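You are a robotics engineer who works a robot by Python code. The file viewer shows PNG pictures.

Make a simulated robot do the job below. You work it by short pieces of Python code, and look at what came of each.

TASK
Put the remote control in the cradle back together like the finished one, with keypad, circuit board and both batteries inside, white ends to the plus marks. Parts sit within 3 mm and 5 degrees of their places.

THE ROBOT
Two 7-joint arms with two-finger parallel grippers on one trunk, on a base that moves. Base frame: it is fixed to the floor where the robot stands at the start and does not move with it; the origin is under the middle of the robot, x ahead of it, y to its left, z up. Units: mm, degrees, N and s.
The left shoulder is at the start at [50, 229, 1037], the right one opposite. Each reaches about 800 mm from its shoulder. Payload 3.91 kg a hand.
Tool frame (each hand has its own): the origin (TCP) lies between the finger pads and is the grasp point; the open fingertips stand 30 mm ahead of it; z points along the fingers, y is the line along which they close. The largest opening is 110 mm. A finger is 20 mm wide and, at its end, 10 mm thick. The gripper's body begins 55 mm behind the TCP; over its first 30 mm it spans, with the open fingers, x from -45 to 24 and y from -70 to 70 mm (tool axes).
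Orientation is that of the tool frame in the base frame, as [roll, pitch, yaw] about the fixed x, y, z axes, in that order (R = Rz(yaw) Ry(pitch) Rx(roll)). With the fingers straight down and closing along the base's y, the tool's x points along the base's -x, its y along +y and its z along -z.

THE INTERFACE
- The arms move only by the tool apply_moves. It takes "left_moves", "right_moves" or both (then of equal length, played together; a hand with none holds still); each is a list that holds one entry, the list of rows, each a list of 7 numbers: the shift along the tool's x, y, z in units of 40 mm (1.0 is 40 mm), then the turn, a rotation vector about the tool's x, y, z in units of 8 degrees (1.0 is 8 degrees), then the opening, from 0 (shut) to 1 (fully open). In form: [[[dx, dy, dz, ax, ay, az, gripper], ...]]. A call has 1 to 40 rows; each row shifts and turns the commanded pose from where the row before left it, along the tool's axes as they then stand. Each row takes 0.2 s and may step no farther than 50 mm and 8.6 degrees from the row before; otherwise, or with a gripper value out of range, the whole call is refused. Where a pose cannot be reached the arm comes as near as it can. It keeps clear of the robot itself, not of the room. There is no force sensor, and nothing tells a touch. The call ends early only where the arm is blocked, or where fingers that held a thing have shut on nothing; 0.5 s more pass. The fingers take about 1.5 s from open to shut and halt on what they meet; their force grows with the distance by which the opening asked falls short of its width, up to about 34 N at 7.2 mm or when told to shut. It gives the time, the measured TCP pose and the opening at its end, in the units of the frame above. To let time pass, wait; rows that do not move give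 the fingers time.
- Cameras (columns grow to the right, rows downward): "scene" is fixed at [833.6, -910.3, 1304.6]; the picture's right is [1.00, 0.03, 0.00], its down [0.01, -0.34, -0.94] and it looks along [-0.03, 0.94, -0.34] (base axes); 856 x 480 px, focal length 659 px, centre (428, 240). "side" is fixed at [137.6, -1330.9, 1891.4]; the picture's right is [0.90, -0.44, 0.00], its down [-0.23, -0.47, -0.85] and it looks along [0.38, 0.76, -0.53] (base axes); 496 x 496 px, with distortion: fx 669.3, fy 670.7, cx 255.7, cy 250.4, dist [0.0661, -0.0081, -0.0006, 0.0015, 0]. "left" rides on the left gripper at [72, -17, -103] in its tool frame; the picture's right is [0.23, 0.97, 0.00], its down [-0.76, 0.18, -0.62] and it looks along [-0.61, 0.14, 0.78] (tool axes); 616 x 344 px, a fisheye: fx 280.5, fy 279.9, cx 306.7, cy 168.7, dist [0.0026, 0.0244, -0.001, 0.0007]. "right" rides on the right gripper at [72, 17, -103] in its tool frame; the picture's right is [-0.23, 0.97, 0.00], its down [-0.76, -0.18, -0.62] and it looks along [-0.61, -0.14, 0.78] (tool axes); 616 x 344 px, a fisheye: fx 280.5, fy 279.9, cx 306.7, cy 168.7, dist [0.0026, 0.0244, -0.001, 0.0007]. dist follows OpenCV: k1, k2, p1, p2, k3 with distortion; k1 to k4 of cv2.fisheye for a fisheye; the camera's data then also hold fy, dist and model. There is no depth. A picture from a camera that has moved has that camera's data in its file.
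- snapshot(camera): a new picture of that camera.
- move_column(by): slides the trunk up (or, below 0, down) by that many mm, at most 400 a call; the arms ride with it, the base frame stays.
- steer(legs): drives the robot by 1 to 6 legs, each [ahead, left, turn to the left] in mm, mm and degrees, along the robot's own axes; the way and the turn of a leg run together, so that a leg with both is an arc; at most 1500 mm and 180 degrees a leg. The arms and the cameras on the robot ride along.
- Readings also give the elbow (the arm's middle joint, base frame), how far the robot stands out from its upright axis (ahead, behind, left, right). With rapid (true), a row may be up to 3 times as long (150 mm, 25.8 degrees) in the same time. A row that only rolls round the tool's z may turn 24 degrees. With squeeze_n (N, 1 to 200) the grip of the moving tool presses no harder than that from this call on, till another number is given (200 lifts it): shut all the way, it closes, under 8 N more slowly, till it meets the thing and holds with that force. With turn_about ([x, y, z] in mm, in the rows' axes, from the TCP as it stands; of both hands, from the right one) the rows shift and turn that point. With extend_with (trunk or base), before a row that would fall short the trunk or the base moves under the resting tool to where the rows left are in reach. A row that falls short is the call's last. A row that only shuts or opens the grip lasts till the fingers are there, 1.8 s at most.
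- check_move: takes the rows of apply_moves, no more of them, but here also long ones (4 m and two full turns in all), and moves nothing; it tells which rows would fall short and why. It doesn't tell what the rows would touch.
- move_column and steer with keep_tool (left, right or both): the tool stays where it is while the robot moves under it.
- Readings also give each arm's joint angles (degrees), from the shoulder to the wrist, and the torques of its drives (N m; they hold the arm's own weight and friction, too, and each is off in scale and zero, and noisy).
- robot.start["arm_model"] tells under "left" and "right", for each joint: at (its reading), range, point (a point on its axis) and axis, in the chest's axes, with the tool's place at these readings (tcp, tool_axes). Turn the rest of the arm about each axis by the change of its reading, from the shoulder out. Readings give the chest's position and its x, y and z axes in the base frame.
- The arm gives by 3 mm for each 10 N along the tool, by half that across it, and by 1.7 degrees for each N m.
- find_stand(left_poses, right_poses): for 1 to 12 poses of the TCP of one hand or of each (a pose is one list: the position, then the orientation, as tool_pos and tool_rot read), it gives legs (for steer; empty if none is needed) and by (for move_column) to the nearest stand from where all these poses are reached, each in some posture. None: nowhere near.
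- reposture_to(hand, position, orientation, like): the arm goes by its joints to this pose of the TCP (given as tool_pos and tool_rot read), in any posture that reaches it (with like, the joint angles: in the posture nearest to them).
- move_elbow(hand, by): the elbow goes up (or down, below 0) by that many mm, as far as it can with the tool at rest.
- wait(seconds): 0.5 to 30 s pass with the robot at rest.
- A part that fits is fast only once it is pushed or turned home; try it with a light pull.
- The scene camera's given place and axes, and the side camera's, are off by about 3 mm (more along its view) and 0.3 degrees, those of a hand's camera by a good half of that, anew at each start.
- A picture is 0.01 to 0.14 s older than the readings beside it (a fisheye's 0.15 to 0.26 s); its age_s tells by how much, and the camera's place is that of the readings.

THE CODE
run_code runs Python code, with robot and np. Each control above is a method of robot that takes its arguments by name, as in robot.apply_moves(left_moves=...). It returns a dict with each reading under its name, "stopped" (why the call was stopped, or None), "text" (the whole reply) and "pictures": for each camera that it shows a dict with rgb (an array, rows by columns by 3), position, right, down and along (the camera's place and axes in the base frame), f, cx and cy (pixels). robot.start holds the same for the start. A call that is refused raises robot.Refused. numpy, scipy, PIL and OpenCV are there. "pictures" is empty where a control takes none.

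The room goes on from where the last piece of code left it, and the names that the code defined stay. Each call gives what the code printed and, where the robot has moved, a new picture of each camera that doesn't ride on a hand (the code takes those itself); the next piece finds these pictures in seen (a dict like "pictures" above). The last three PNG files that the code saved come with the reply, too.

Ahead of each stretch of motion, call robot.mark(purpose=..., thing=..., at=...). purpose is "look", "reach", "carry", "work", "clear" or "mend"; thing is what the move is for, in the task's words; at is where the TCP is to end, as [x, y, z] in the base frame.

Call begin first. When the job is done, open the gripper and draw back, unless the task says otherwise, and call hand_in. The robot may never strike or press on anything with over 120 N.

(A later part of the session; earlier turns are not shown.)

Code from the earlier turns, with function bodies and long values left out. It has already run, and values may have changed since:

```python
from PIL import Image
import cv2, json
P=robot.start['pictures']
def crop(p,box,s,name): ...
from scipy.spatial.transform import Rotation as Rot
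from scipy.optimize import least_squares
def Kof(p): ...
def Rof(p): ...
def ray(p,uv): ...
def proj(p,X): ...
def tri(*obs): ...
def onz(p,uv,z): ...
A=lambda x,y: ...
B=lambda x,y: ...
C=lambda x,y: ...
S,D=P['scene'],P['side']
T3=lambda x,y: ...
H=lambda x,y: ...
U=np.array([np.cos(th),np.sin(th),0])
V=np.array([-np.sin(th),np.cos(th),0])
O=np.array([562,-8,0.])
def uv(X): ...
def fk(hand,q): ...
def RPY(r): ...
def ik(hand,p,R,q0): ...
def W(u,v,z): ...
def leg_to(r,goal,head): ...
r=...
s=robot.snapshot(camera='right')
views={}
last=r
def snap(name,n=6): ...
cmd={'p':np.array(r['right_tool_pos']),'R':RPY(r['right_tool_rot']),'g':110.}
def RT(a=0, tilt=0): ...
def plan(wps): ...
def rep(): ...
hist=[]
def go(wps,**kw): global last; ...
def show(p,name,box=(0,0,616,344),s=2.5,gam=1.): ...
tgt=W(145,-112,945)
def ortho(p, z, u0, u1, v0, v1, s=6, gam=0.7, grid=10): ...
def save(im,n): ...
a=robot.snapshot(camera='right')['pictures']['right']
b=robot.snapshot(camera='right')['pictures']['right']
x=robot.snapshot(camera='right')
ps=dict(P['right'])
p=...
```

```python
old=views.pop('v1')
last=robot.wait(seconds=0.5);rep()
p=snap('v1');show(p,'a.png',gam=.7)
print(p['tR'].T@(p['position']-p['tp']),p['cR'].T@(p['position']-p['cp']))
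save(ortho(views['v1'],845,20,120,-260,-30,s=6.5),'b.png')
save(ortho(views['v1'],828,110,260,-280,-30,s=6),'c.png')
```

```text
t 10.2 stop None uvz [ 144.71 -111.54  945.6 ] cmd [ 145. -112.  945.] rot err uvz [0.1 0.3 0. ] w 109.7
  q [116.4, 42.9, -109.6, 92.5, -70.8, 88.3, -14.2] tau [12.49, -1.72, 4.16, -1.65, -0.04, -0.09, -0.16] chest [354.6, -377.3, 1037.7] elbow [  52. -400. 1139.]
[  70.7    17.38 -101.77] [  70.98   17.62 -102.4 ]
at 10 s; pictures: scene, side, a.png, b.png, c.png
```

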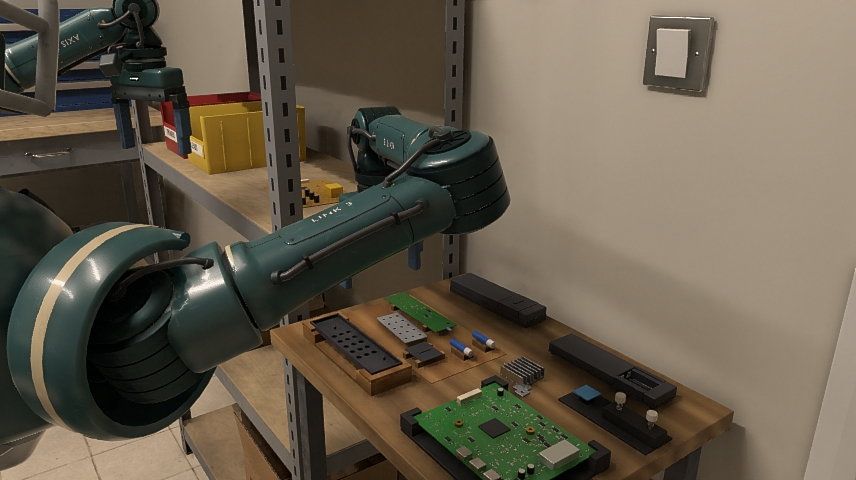

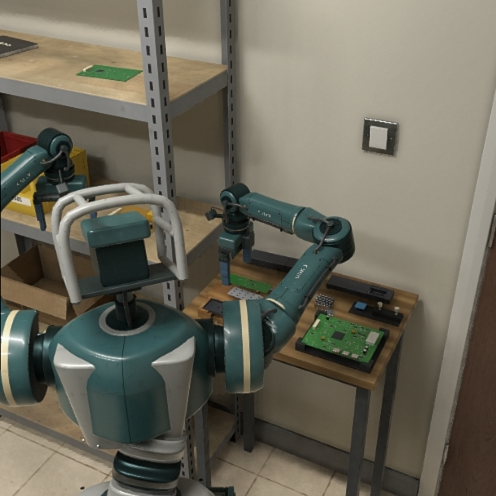

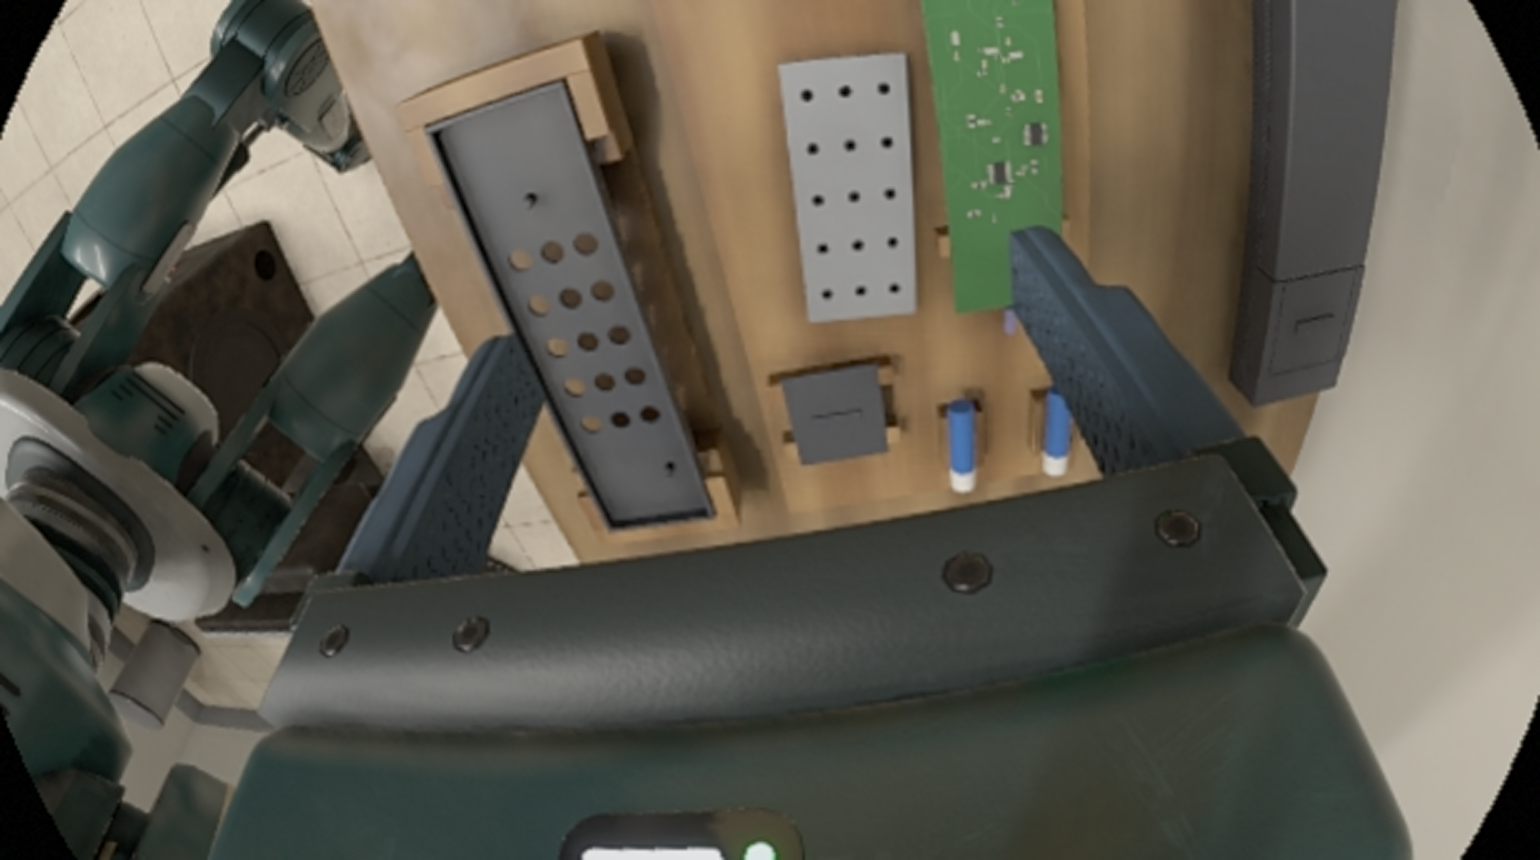

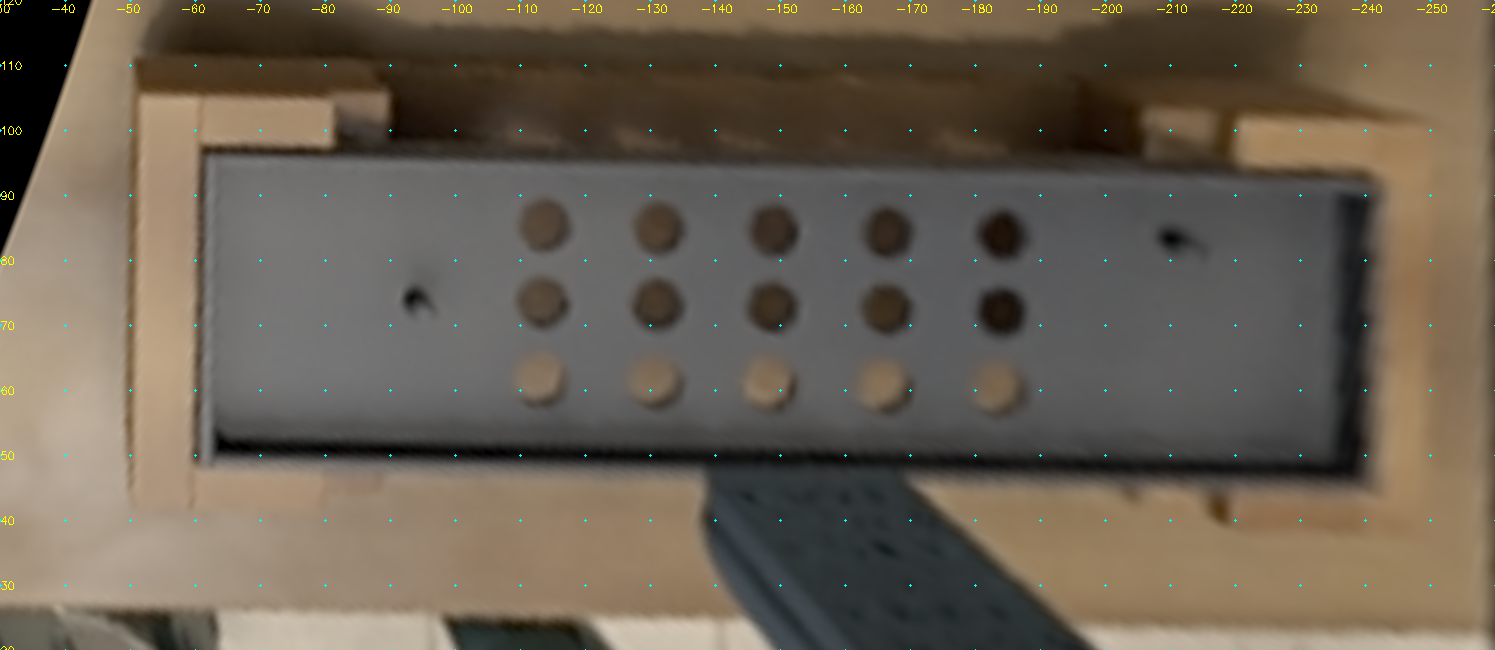

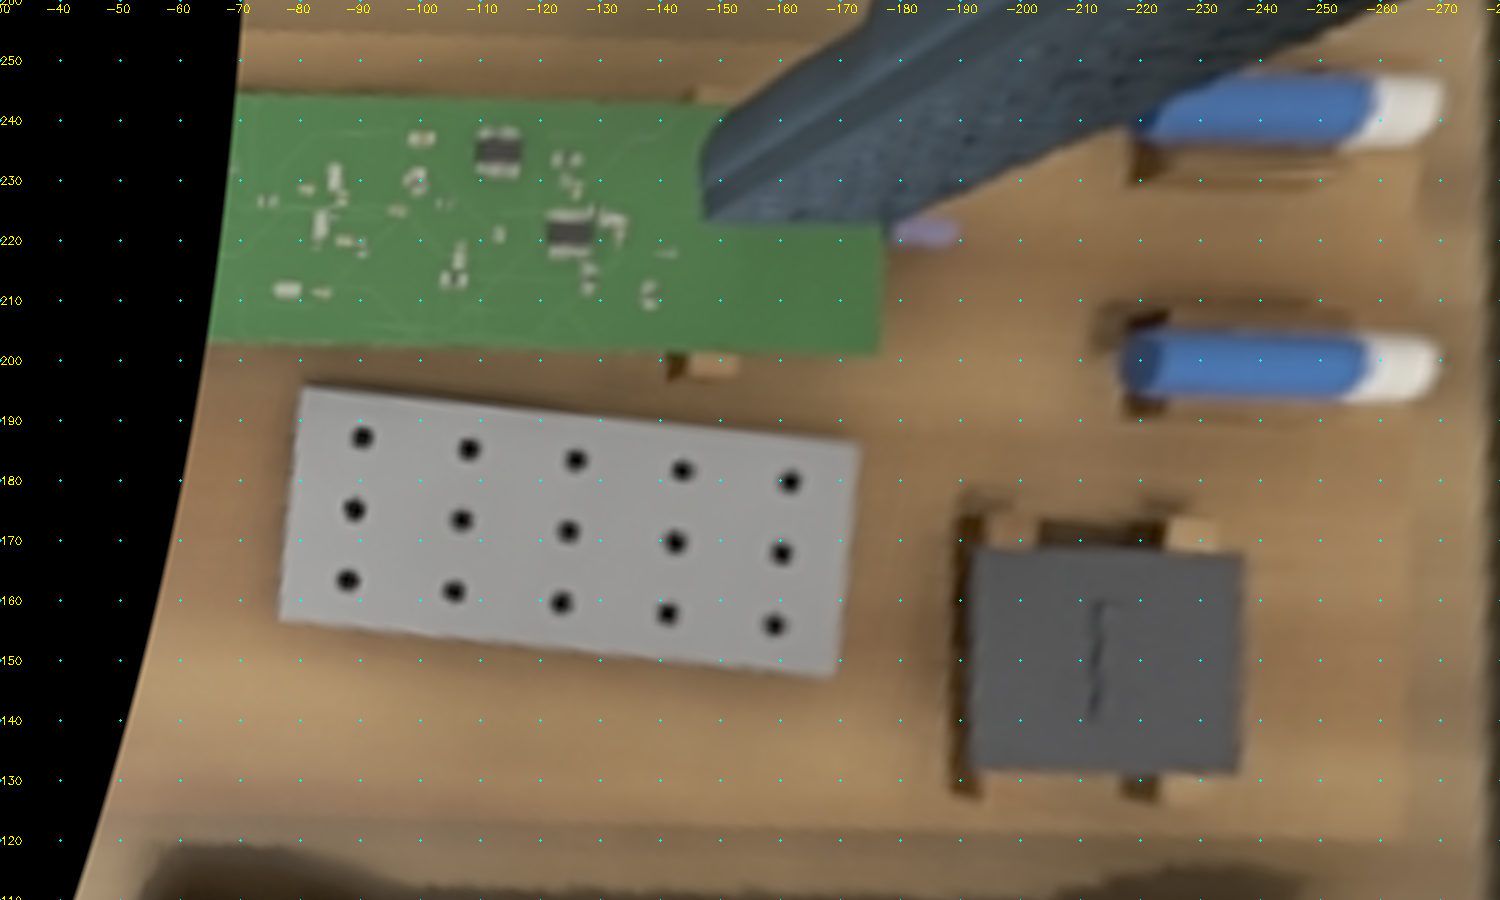

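```python
Rm0=Rot.from_matrix(np.mean([p['tR'].T@Rof(p) for p in views.values()],0)).as_matrix();pm0=np.array([72,17,-103.])
def mkcam(p,pos,R):
    q=dict(p);q.update(position=np.array(pos),right=R[:,0],down=R[:,1],along=R[:,2]);return q
tc=mkcam(views['v1'],pm0,Rm0)
def zoom(p,box,s=12,gam=.6,pts=None,step=10):
    im=p.get('img',p['rgb']).astype(np.float32)[box[1]:box[3],box[0]:box[2]]
    im=cv2.resize(im,None,fx=s,fy=s,interpolation=cv2.INTER_CUBIC);im=(255*(np.clip(im,0,255)/255)**gam).astype(np.uint8)
    f=lambda u:(int(round((u[0]+.5-box[0])*s)),int(round((u[1]+.5-box[1])*s)))
    for x in range(-(-box[0]//step)*step,box[2],step):
        cv2.putText(im,str(x),(f((x,0))[0]-12,12),0,.4,(255,255,0),1)
        for y in range(-(-box[1]//step)*step,box[3],step): cv2.circle(im,f((x,y)),1,(0,255,255),-1)
    for y in range(-(-box[1]//step)*step,box[3],step): cv2.putText(im,str(y),(0,f((0,y))[1]+4),0,.4,(255,255,0),1)
    if pts is not None:
        for u in pts: cv2.circle(im,f(u),2,(255,0,0),-1)
    return im
fp=proj(tc,[[x,y,z] for x in(-10,10) for y in(-55,55) for z in(30,20,10,0,-10,-20,-30)]+[[10,-65,30],[10,65,30]])
save(np.hstack([zoom(ps,(160,120,230,190),pts=fp,s=11),zoom(ps,(390,80,460,150),pts=fp,s=11)]),'a.png')
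save(np.hstack([zoom(views['v0'],(160,120,230,190),pts=fp,s=11),zoom(views['v1'],(390,80,460,150),pts=fp,s=11)]),'b.png')
save(zoom(S,(100,110,215,270),s=8),'c.png')
```

```text
at 10 s; pictures: a.png, b.png, c.png
```

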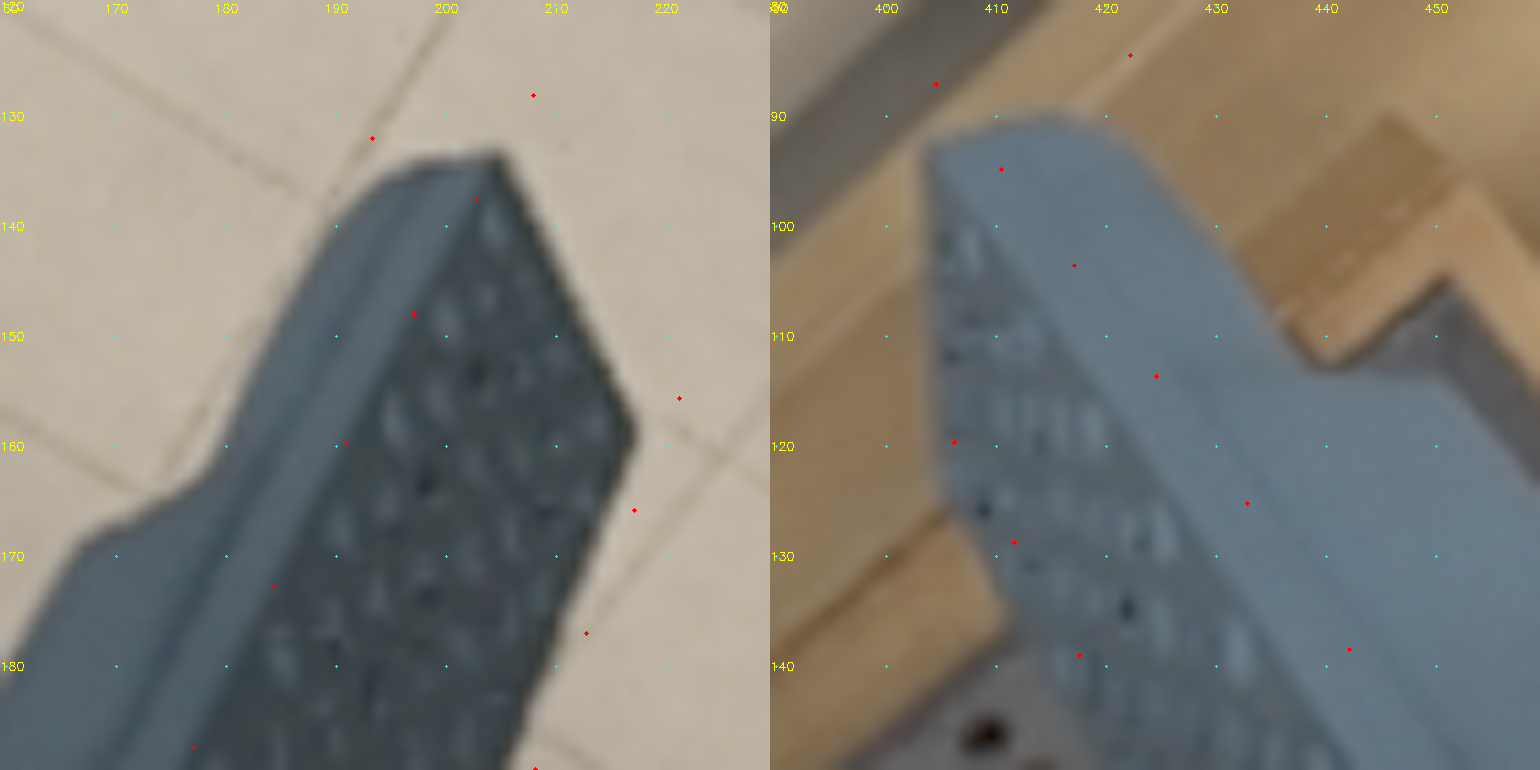

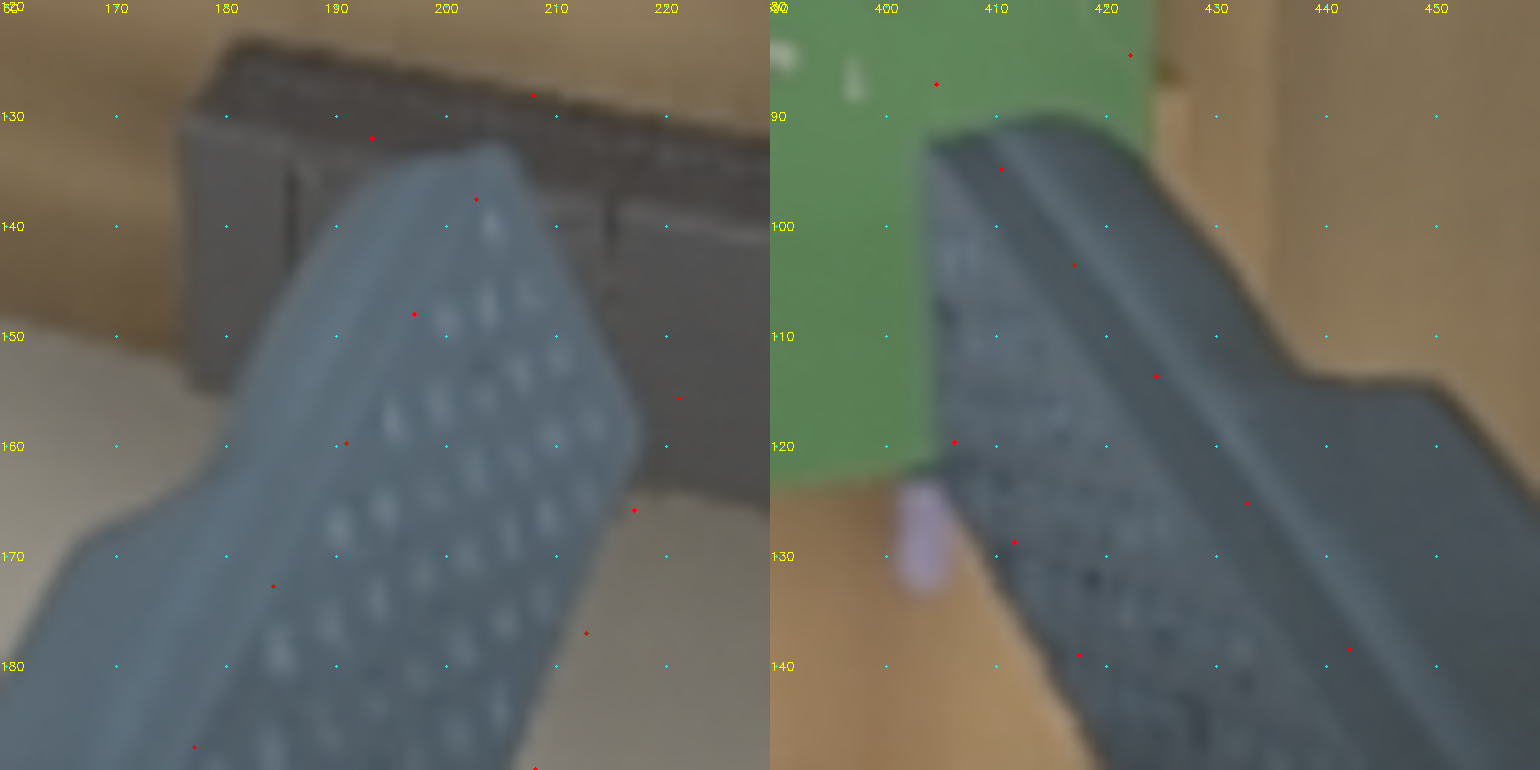

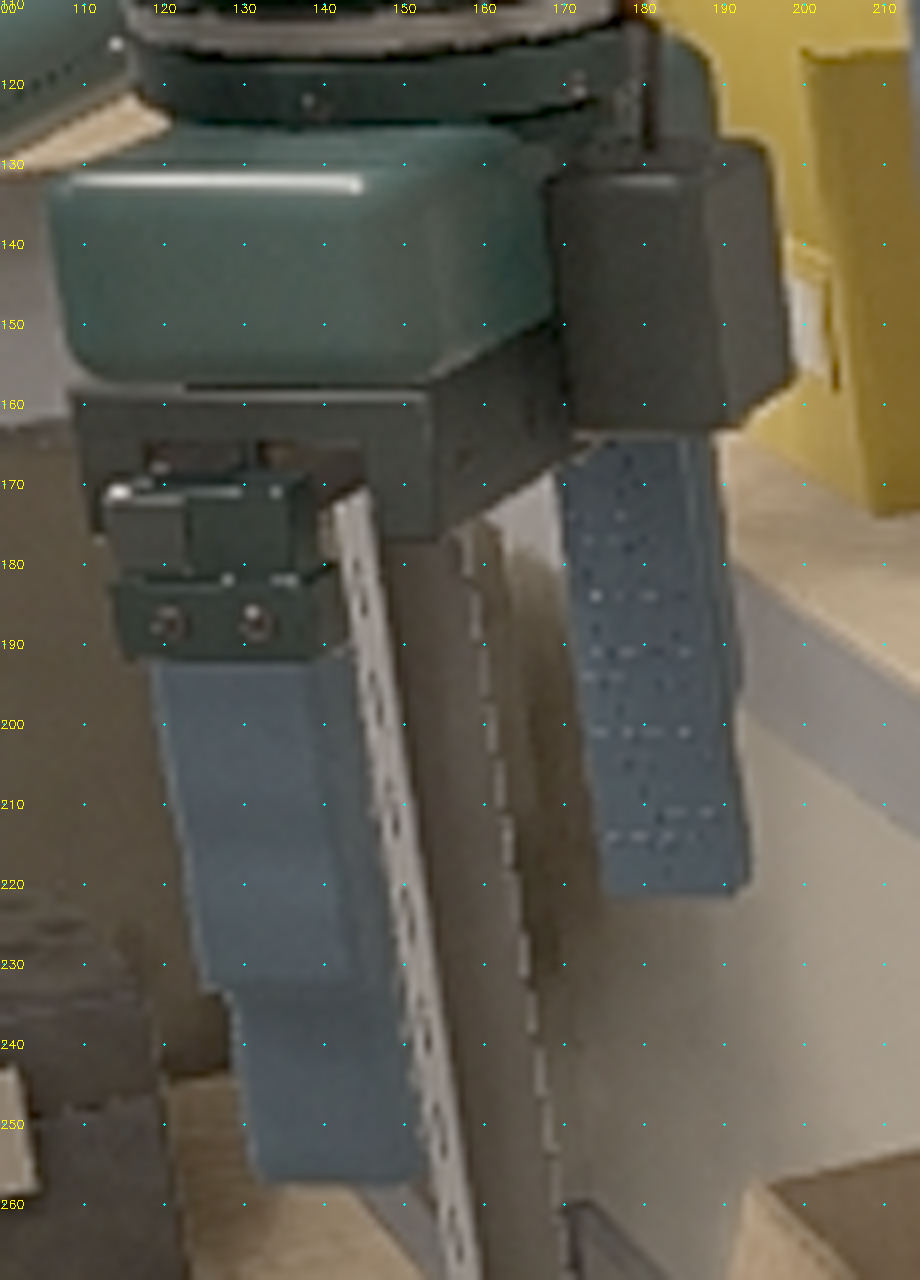

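```python
def avgfixed(cam,n=8):
    ps_=[robot.snapshot(camera=cam)['pictures'][cam] for i in range(n)]
    p=dict(ps_[-1]);p['img']=np.mean([q['rgb'].astype(np.float32) for q in ps_],0);return p
views['S']=avgfixed('scene');views['D']=dict(D,img=D['rgb'].astype(np.float32))
def Wv(X): X=np.array(X,float);return O+X[...,0:1]*U+X[...,1:2]*V+X[...,2:3]*np.array([0,0,1.])
def samp(p,Xuv):
    m=proj(p,Wv(Xuv).reshape(-1,3)).reshape(Xuv.shape[:-1]+(2,)).astype(np.float32)
    return cv2.remap(p['img'],m[...,0],m[...,1],cv2.INTER_CUBIC)
def blob(p,c,r):
    # centroid of a spot that differs from its surround, in the plane z=c[2]
    c=np.array(c,float);g=np.linspace(-r*1.15,r*1.15,47);du,dv=np.meshgrid(g,g);rr=np.hypot(du,dv)
    for it in range(8):
        im=samp(p,np.stack([c[0]+du,c[1]+dv,0*du+c[2]],-1))
        bg=np.median(im[(rr>r*.95)&(rr<r*1.15)],0);w=np.linalg.norm(im-bg,axis=-1)*(rr<r)
        t=np.percentile(w[rr<r],90);w=np.clip((w/t-.25)/.4,0,1)
        c[0]+=(w*du).sum()/w.sum();c[1]+=(w*dv).sum()/w.sum()
    return proj(p,Wv(c))
def loc(pose,l):
    # pose=(u,v,z,angle); l=(across(+u), along(+v), up)
    a=np.radians(pose[3]);l=np.array(l,float)
    return np.stack([pose[0]+l[...,0]*np.cos(a)-l[...,1]*np.sin(a),pose[1]+l[...,0]*np.sin(a)+l[...,1]*np.cos(a),pose[2]+l[...,2]],-1)
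obs=[] # (view, point name, pixel, sigma)
G=[(i,j) for i in(-1,0,1) for j in range(-2,3)]
for vn,pose,sg in [('v1',(171.5,-124.8,828,-5.9),.12),('v0',(175.6,-121.4,828,-5.8),.12),('S',(160.5,-122,830,-4.8),.25)]:
    for i,j in G: obs.append((vn,('key',i,j),blob(views[vn],loc(pose,(12*i,18*j,0)),4.5),sg))
for vn,pose,sg,js in [('v1',(72.8,-148.8,845,-1.1),.3,range(-2,3)),('s',(68.3,-151.8,845,-.5),.3,(-2,-1)),('S',(73.6,-125.5,830,0),.3,range(-2,3)),('D',(89.5,-131.7,830,-.7),.4,(2,0,-1))]:
    for i,j in G:
        if j in js: obs.append((vn,('hole',i,j),blob(views[vn],loc(pose,(12*i,18*j,0)),6),sg))
def addo(vn,name,X,sg=.5,r=None,cam=None):
    p=views[vn] if cam is None else cam
    obs.append((vn,name,proj(p,Wv(X)) if r is None else blob(p,X,r),sg))
addo('v0','phL',(228.8,-41.3,828),.2,5);addo('v0','phR',(238.6,-161.2,828),.2,5);addo('s','phL',(205,-49,845),.3,5)
addo('S','phL',(214,-35.5,830),.5);addo('S','phR',(225.3,-155.7,830),.3,5);addo('D','phL',(229.5,-32.5,830),.5)
addo('v0','chip1',(239.6,-108.6,828));addo('v0','chip2',(226.1,-120.5,828));addo('v1','chip1',(234.7,-113,828));addo('v1','chip2',(221.2,-125,828))
addo('v0','pcNR',(205.7,-172.3,828));addo('v1','pcNR',(201,-176.6,828));addo('S','pcNR',(192.5,-168,830))
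for n,a,c in [('back1',B(347,264),C(782,265)),('back2',B(457,217),C(812,226)),('fin1',A(952,148),C(388,135)),('fin3',A(1431,285),C(703,162))]:
    obs.append(('S',n,np.array(a),.6));obs.append(('D',n,np.array(c),.6))
fobs=[(1,-1,110,(205.0,132.8)),(-1,-1,110,(217.6,158.8)),(1,1,110,(403.0,92.2)),(-1,1,110,(404.4,123.3))]
par={'mount':np.zeros(6),'key':np.array([171,-124,829,-5.9]),'hole':np.array([72,-149,845,-1.]),'pitch':np.array([12,18.]),'fing':np.array([9.5,30,0.]),'lev':np.zeros(2)}
rv=lambda d:Rot.from_rotvec(np.radians(d)).as_matrix()
def camof(vn,par_=None):
    pr=par if par_ is None else par_;p=views[vn];d=pr.get(('v',vn),np.zeros(6))
    if 'cp' in p:
        R=rv(d[3:])@p['cR'];t=p['cp']+d[:3];m=pr['mount']
        return mkcam(p,t+R@(pm0+m[:3]),R@rv(m[3:])@Rm0)
    return mkcam(p,p['position']+d[:3],rv(d[3:])@Rof(p))
def ptof(n,pr):
    if isinstance(n,tuple):
        X=loc(pr[n[0]],(pr['pitch'][0]*n[1],pr['pitch'][1]*n[2],0));X[2]+=np.radians(pr['lev'])@(X[:2]-pr[n[0]][:2]);return X
    return pr[('p',n)]
vsig={'s':(1,.15),'v0':(.6,.15),'S':(4,.3),'D':(4,.3)}
def BA(verbose=True):
    vs=sorted({o[0] for o in obs})
    for v in vs: par.setdefault(('v',v),np.zeros(6))
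    for n in {o[1] for o in obs if isinstance(o[1],str)}:
        if ('p',n) not in par: par[('p',n)]=uv(tri(*[(camof(o[0]),o[2]) for o in obs if o[1]==n])[0])
    ks=list(par);ix=np.cumsum([0]+[len(par[k]) for k in ks])
    un=lambda x:{k:x[ix[i]:ix[i+1]] for i,k in enumerate(ks)}
    by={v:[o for o in obs if o[0]==v] for v in vs}
    def f(x,det=False):
        pr=un(x);out=[];dd={}
        for v in vs:
            e=proj(camof(v,pr),Wv(np.array([ptof(o[1],pr) for o in by[v]])))-np.array([o[2] for o in by[v]]);dd[v]=e
            out.append((e/np.array([o[3] for o in by[v]])[:,None]).ravel())
            a,b=vsig.get(v,(.4,.15));d=pr[('v',v)];out.append(np.r_[d[:3]/a,d[3:]/b])
        m=pr['mount'];c=mkcam(views['v1'],pm0+m[:3],rv(m[3:])@Rm0);fg=pr['fing']
        e=proj(c,np.array([[a*fg[0],b*(w/2+fg[2]),fg[1]] for a,b,w,_ in fobs]))-np.array([o[3] for o in fobs]);dd['f']=e
        out+= [e.ravel()/.3,m[:3]/2,m[3:]/.22,(fg-[9.5,30,0])/[.5,.5,.3],pr['lev']/.12]
        return dd if det else np.concatenate(out)
    s=least_squares(f,np.concatenate([par[k] for k in ks]),loss='soft_l1',f_scale=2.5,max_nfev=15)
    par.update(un(s.x));sd=un(np.sqrt(np.diag(np.linalg.pinv(s.jac.T@s.jac))))
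    if verbose:
        for k in ks: print(k,par[k],'+-',sd[k])
        print({k:round(float(np.sqrt((e**2).mean())),2) for k,e in f(s.x,True).items()})
BA()
```

```text
mount [ 1.71  1.12 -0.25 -0.19  0.12 -0.3 ] +- [0.63 0.47 0.87 0.14 0.15 0.1 ]
key [ 171.39 -120.87  829.99   -5.55] +- [0.74 0.74 1.28 0.13]
hole [  71.73 -146.87  844.12   -0.66] +- [0.71 0.76 1.19 0.2 ]
pitch [11.95 17.83] +- [0.05 0.06]
fing [ 9.59 29.36  0.68] +- [0.11 0.57 0.32]
lev [-0.04  0.1 ] +- [0.11 0.11]
('v', 'D') [ 0.75  0.09 -0.34 -0.17 -0.17 -0.  ] +- [3.56 3.66 3.78 0.14 0.19 0.17]
('v', 'S') [ 1.04  5.68 -1.84  0.15 -0.22 -0.32] +- [2.53 3.01 2.78 0.15 0.19 0.14]
('v', 's') [ 0.31  0.66 -0.06  0.08 -0.02 -0.05] +- [0.87 0.83 0.88 0.13 0.13 0.12]
('v', 'v0') [-0.8  -0.27  0.28 -0.04  0.17  0.03] +- [0.64 0.56 0.5  0.14 0.15 0.11]
('v', 'v1') [-2.15 -0.52  0.22 -0.14  0.13  0.04] +- [0.86 0.45 0.38 0.15 0.15 0.1 ]
('p', 'phL') [221.43 -42.21 834.7 ] +- [0.98 0.81 1.63]
('p', 'phR') [ 232.35 -159.13  833.14] +- [0.91 0.89 1.43]
('p', 'fin1') [319.74 -55.34 848.58] +- [3.81 3.74 3.03]
('p', 'fin3') [ 376.85 -228.79  847.2 ] +- [5.31 3.75 3.76]
('p', 'chip2') [ 218.86 -118.23  837.64] +- [1.14 1.11 2.76]
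('p', 'pcNR') [ 200.61 -170.5   832.81] +- [0.86 0.93 1.46]
('p', 'back1') [ 307.91 -302.87  839.13] +- [5.15 3.37 3.87]
('p', 'back2') [ 352.52 -304.39  840.44] +- [5.74 3.59 4.12]
('p', 'chip1') [ 231.86 -106.66  837.56] +- [1.3  1.08 2.97]
{'D': 0.16, 'S': 0.3, 's': 0.1, 'v0': 0.19, 'v1': 0.45, 'f': 0.1}
at 10 s; pictures: none, as the robot has not moved
```

```python
HOLD=[(None,None,None,1)]*2
k=par['key'].copy()
g=loc(k,(-1,-38,0))
robot.mark(purpose='reach',thing='keypad',at=list(W(g[0],g[1],856)))
go([(W(g[0],g[1],885),RT(k[3]),45,16)]+HOLD)
p=snap('v2');show(p,'a.png',gam=.7)
save(ortho(camof('v2'),830,110,260,-280,-80,s=7),'b.png')
save(ortho(camof('v2'),844,20,120,-260,-30,s=6.5),'c.png')
```

```text
t 11.7 stop None uvz [ 166.07 -158.43  885.7 ] cmd [ 166.72 -158.6   885.  ] rot err uvz [-0.1   0.01  0.05] w 45.1
  q [111.7, 50.6, -113.1, 95.7, -77.0, 83.0, -13.0] tau [11.95, -1.31, 4.31, -0.83, 0.07, 0.08, -0.04] chest [354.5, -377.2, 1037.7] elbow [  51. -435. 1108.]
at 12 s; pictures: scene, side, a.png, b.png, c.png
```

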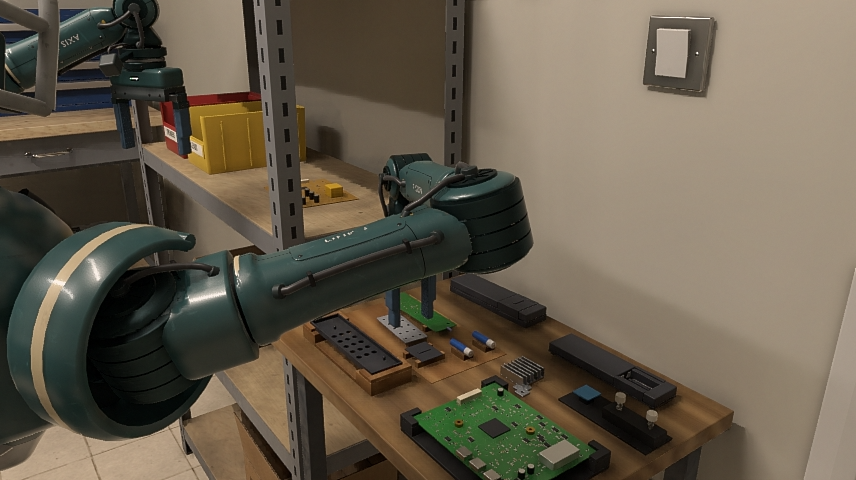

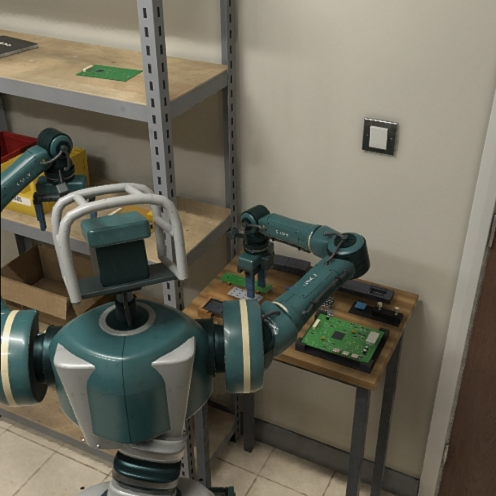

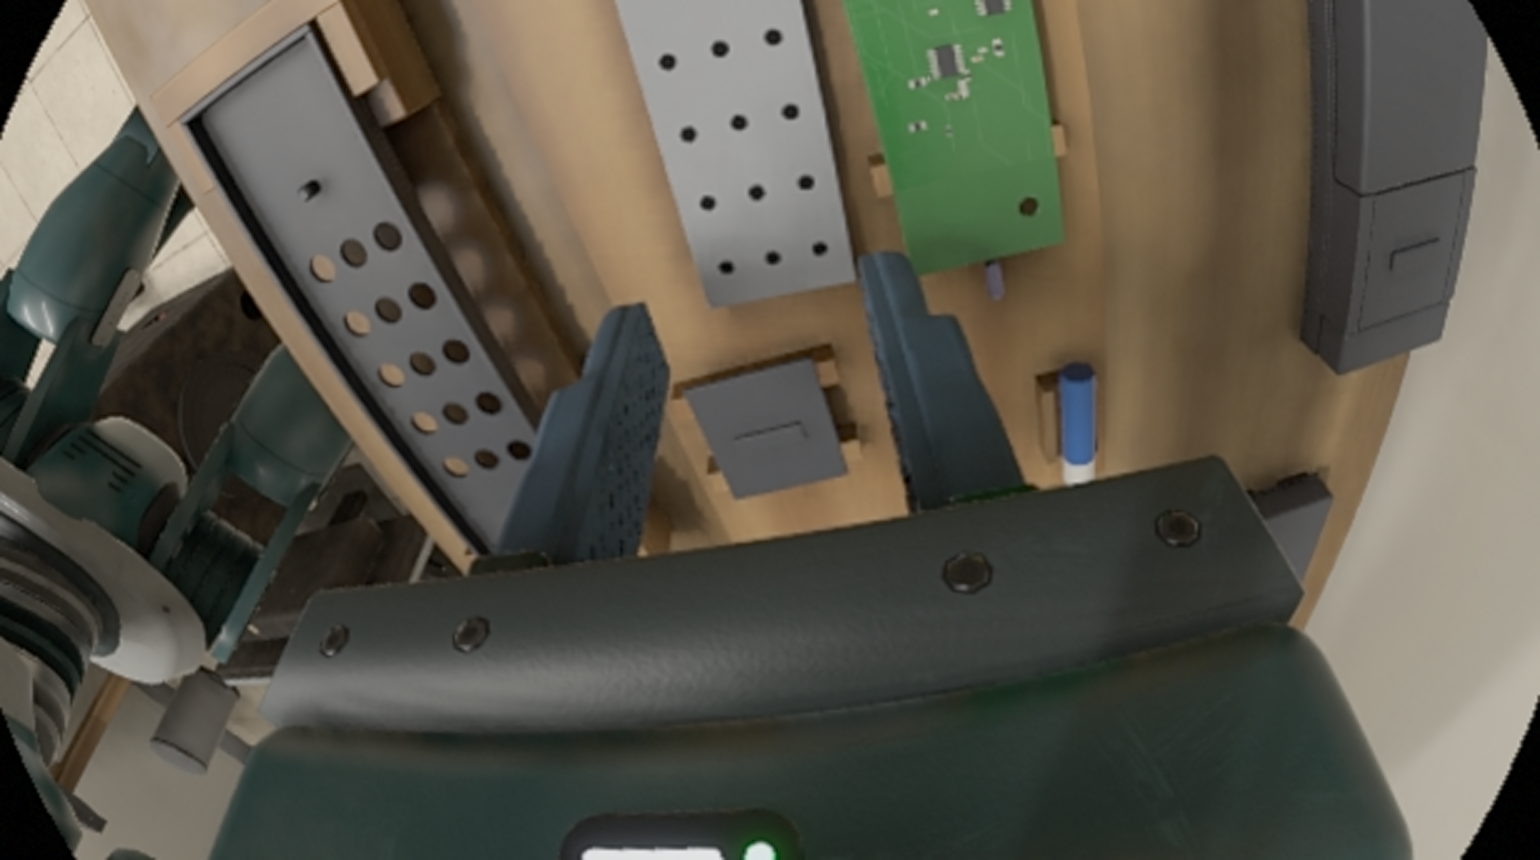

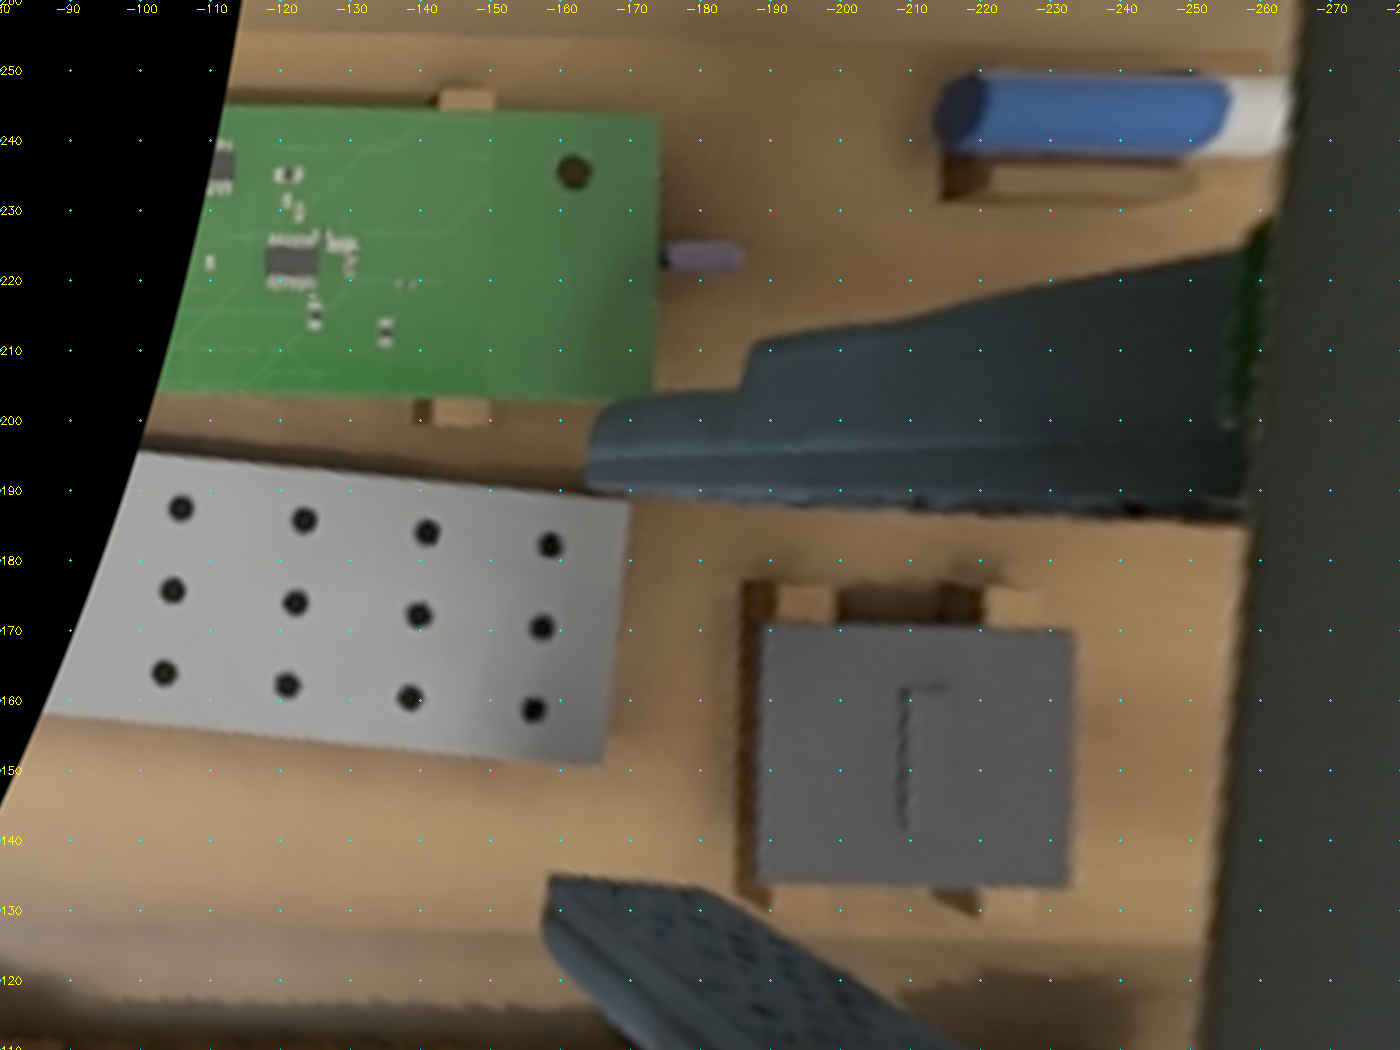

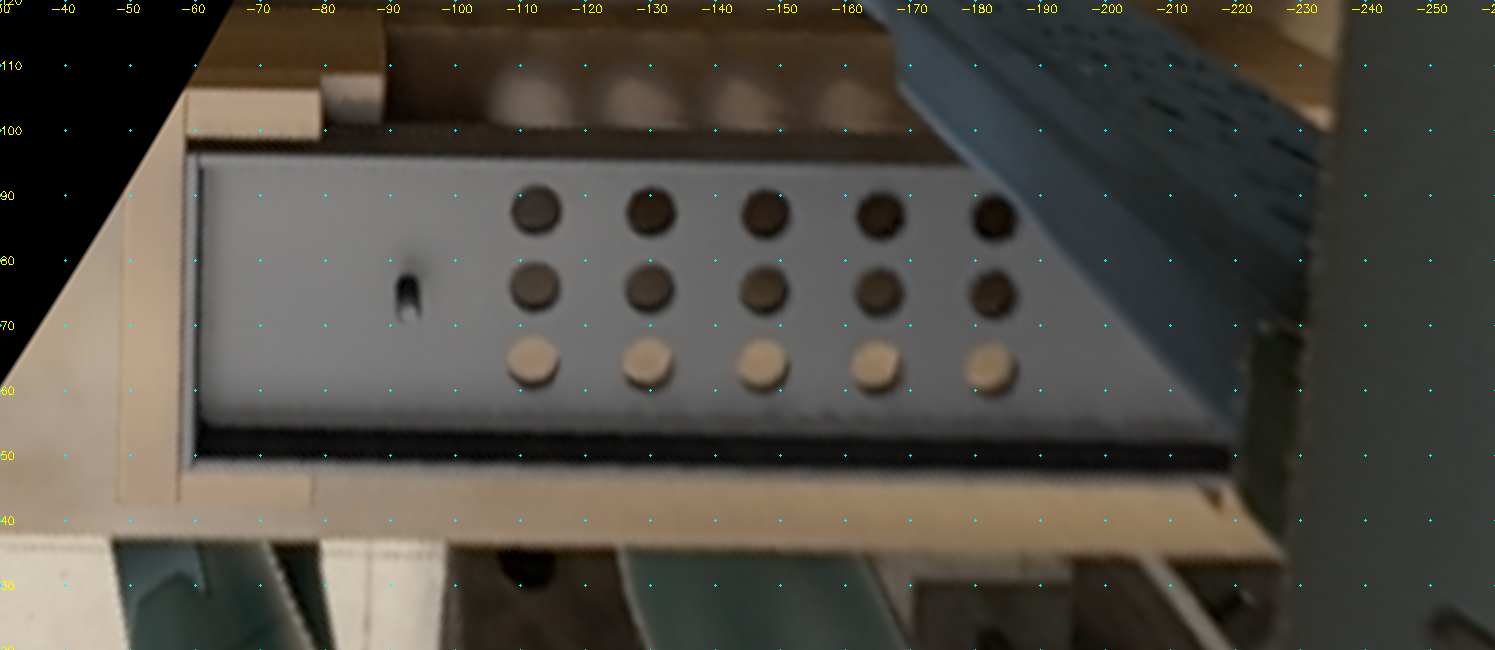

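```python
def circ(p,c,r,out=1.9):
    # outline of a hole in a plain surface: first departure from the surface colour, going inward
    c=np.array(c,float);an=np.linspace(0,2*np.pi,32,endpoint=False);rs=np.linspace(r+out,r-1.3,40)
    for it in range(4):
        X=np.stack([c[0]+np.outer(np.cos(an),rs),c[1]+np.outer(np.sin(an),rs),np.full((32,40),c[2])],-1)
        im=samp(p,X);d=np.linalg.norm(im-np.median(im[:,:3].reshape(-1,3),0),axis=-1);rr=[]
        for q in d:
            gq=np.gradient(q);pk=[i for i in range(1,39) if gq[i]>=gq[i-1] and gq[i]>=gq[i+1] and gq[i]>.35*gq.max()]
            rr.append(rs[pk[0]] if pk else r)
        rr=np.array(rr);s=least_squares(lambda x:x[0]*np.cos(an)+x[1]*np.sin(an)+x[2]-rr,[0,0,r],loss='soft_l1',f_scale=.2)
        c[:2]+=s.x[:2]
    return proj(p,Wv(c)),c,s.x[2]
obs=[o for o in obs if not(o[0]=='v1' and o[1][0]=='hole')]
c2=camof('v2')
for i,j in G:
    a=circ(views['v1'],loc((72.8,-148.8,845,-1.1),(12*i,17.7*j,0)),3.8);obs.append(('v1',('hole',i,j),a[0],.25))
    if j<2: obs.append(('v2',('key',i,j),blob(c2,loc((174,-122.2,830,-5.7),(12*i,17.7*j,0)),4.5),.12))
    if (i,j)!=(1,-2):
        b=circ(c2,loc((75.5,-147.5,844,-1),(11.8*i,17.7*j,0)),3.8);obs.append(('v2',('hole',i,j),b[0],.25))
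        if j==0: print(a[1:],b[1:])
addo('v2','phR',(235.5,-162,830),.2,5,c2);addo('v2','chip2',(222.8,-121.7,830),.5,None,c2);addo('v2','pcNR',(202.4,-173.5,830),.7,None,c2)
vsig['v0']=(2.5,.3)
BA()
m=par['mount'];tc=mkcam(views['v1'],pm0+m[:3],rv(m[3:])@Rm0);fg=par['fing']
fp=proj(tc,[[a*fg[0],b*(45.1/2+fg[2]),fg[1]] for a in(-1,1) for b in(-1,1)]);print(fp)
save(zoom(views['v2'],(230,85,380,165),pts=fp,s=10),'a.png')
Sn=avgfixed('scene');save(zoom(Sn,(365,285,475,375),s=12),'b.png')
```

```text
(array([  61.13, -148.36,  845.  ]), np.float64(4.824998040719291)) (array([  63.49, -147.36,  844.  ]), np.float64(4.372833737222496))
(array([  72.77, -148.85,  845.  ]), np.float64(4.4876551568692715)) (array([  75.4, -147.8,  844. ]), np.float64(4.2828342561758115))
(array([  84.57, -148.84,  845.  ]), np.float64(4.434565167686115)) (array([  86.88, -147.95,  844.  ]), np.float64(4.184948359321496))
mount [ 2.1   1.66 -0.25 -0.02 -0.   -0.26] +- [0.64 0.4  1.03 0.12 0.13 0.09]
key [ 173.34 -122.32  828.66   -5.6 ] +- [0.37 0.6  1.16 0.12]
hole [  73.41 -148.32  842.84   -0.94] +- [0.44 0.6  1.1  0.15]
pitch [11.98 17.92] +- [0.04 0.06]
fing [ 9.61 29.35  0.79] +- [0.12 0.58 0.39]
lev [ 0.05 -0.  ] +- [0.11 0.1 ]
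('v', 'D') [ 1.25  0.01 -0.6  -0.18 -0.17 -0.07] +- [3.58 3.64 3.79 0.14 0.19 0.17]
('v', 'S') [ 1.11  5.03 -1.59  0.1  -0.34 -0.41] +- [2.43 2.82 2.61 0.14 0.17 0.14]
('v', 's') [ 0.49  0.66  0.06  0.06 -0.05 -0.06] +- [0.87 0.82 0.87 0.13 0.13 0.12]
('v', 'v0') [-0.2  -0.86  0.31  0.04 -0.02  0.02] +- [1.1  1.35 0.77 0.26 0.25 0.12]
('v', 'v1') [ 0.01 -0.11  0.02 -0.05  0.14  0.02] +- [0.31 0.31 0.31 0.12 0.12 0.1 ]
('p', 'phL') [223.96 -43.16 832.9 ] +- [0.7  0.73 1.52]
('p', 'phR') [ 234.64 -160.78  832.01] +- [0.47 0.69 1.25]
('p', 'fin1') [320.83 -56.58 847.6 ] +- [3.59 3.64 2.89]
('p', 'fin3') [ 376.99 -229.94  846.73] +- [4.78 3.62 3.46]
('p', 'chip2') [ 221.59 -120.17  834.83] +- [0.66 0.82 2.32]
('p', 'pcNR') [ 202.42 -172.13  831.88] +- [0.5  0.76 1.34]
('p', 'back1') [ 307.78 -303.89  838.69] +- [4.45 3.31 3.53]
('p', 'back2') [ 352.29 -305.38  840.11] +- [4.98 3.45 3.71]
('p', 'chip1') [ 234.4  -108.26  835.33] +- [1.08 0.97 2.84]
('v', 'v2') [-0.37  0.12  0.35 -0.01  0.01  0.16] +- [0.33 0.31 0.33 0.12 0.12 0.1 ]
{'D': 0.15, 'S': 0.11, 's': 0.11, 'v0': 0.13, 'v1': 0.1, 'v2': 0.1, 'f': 0.09}
[[267.79 148.43]
 [348.23 133.07]
 [257.33 120.09]
 [342.89 102.46]]
at 12 s; pictures: a.png, b.png
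```

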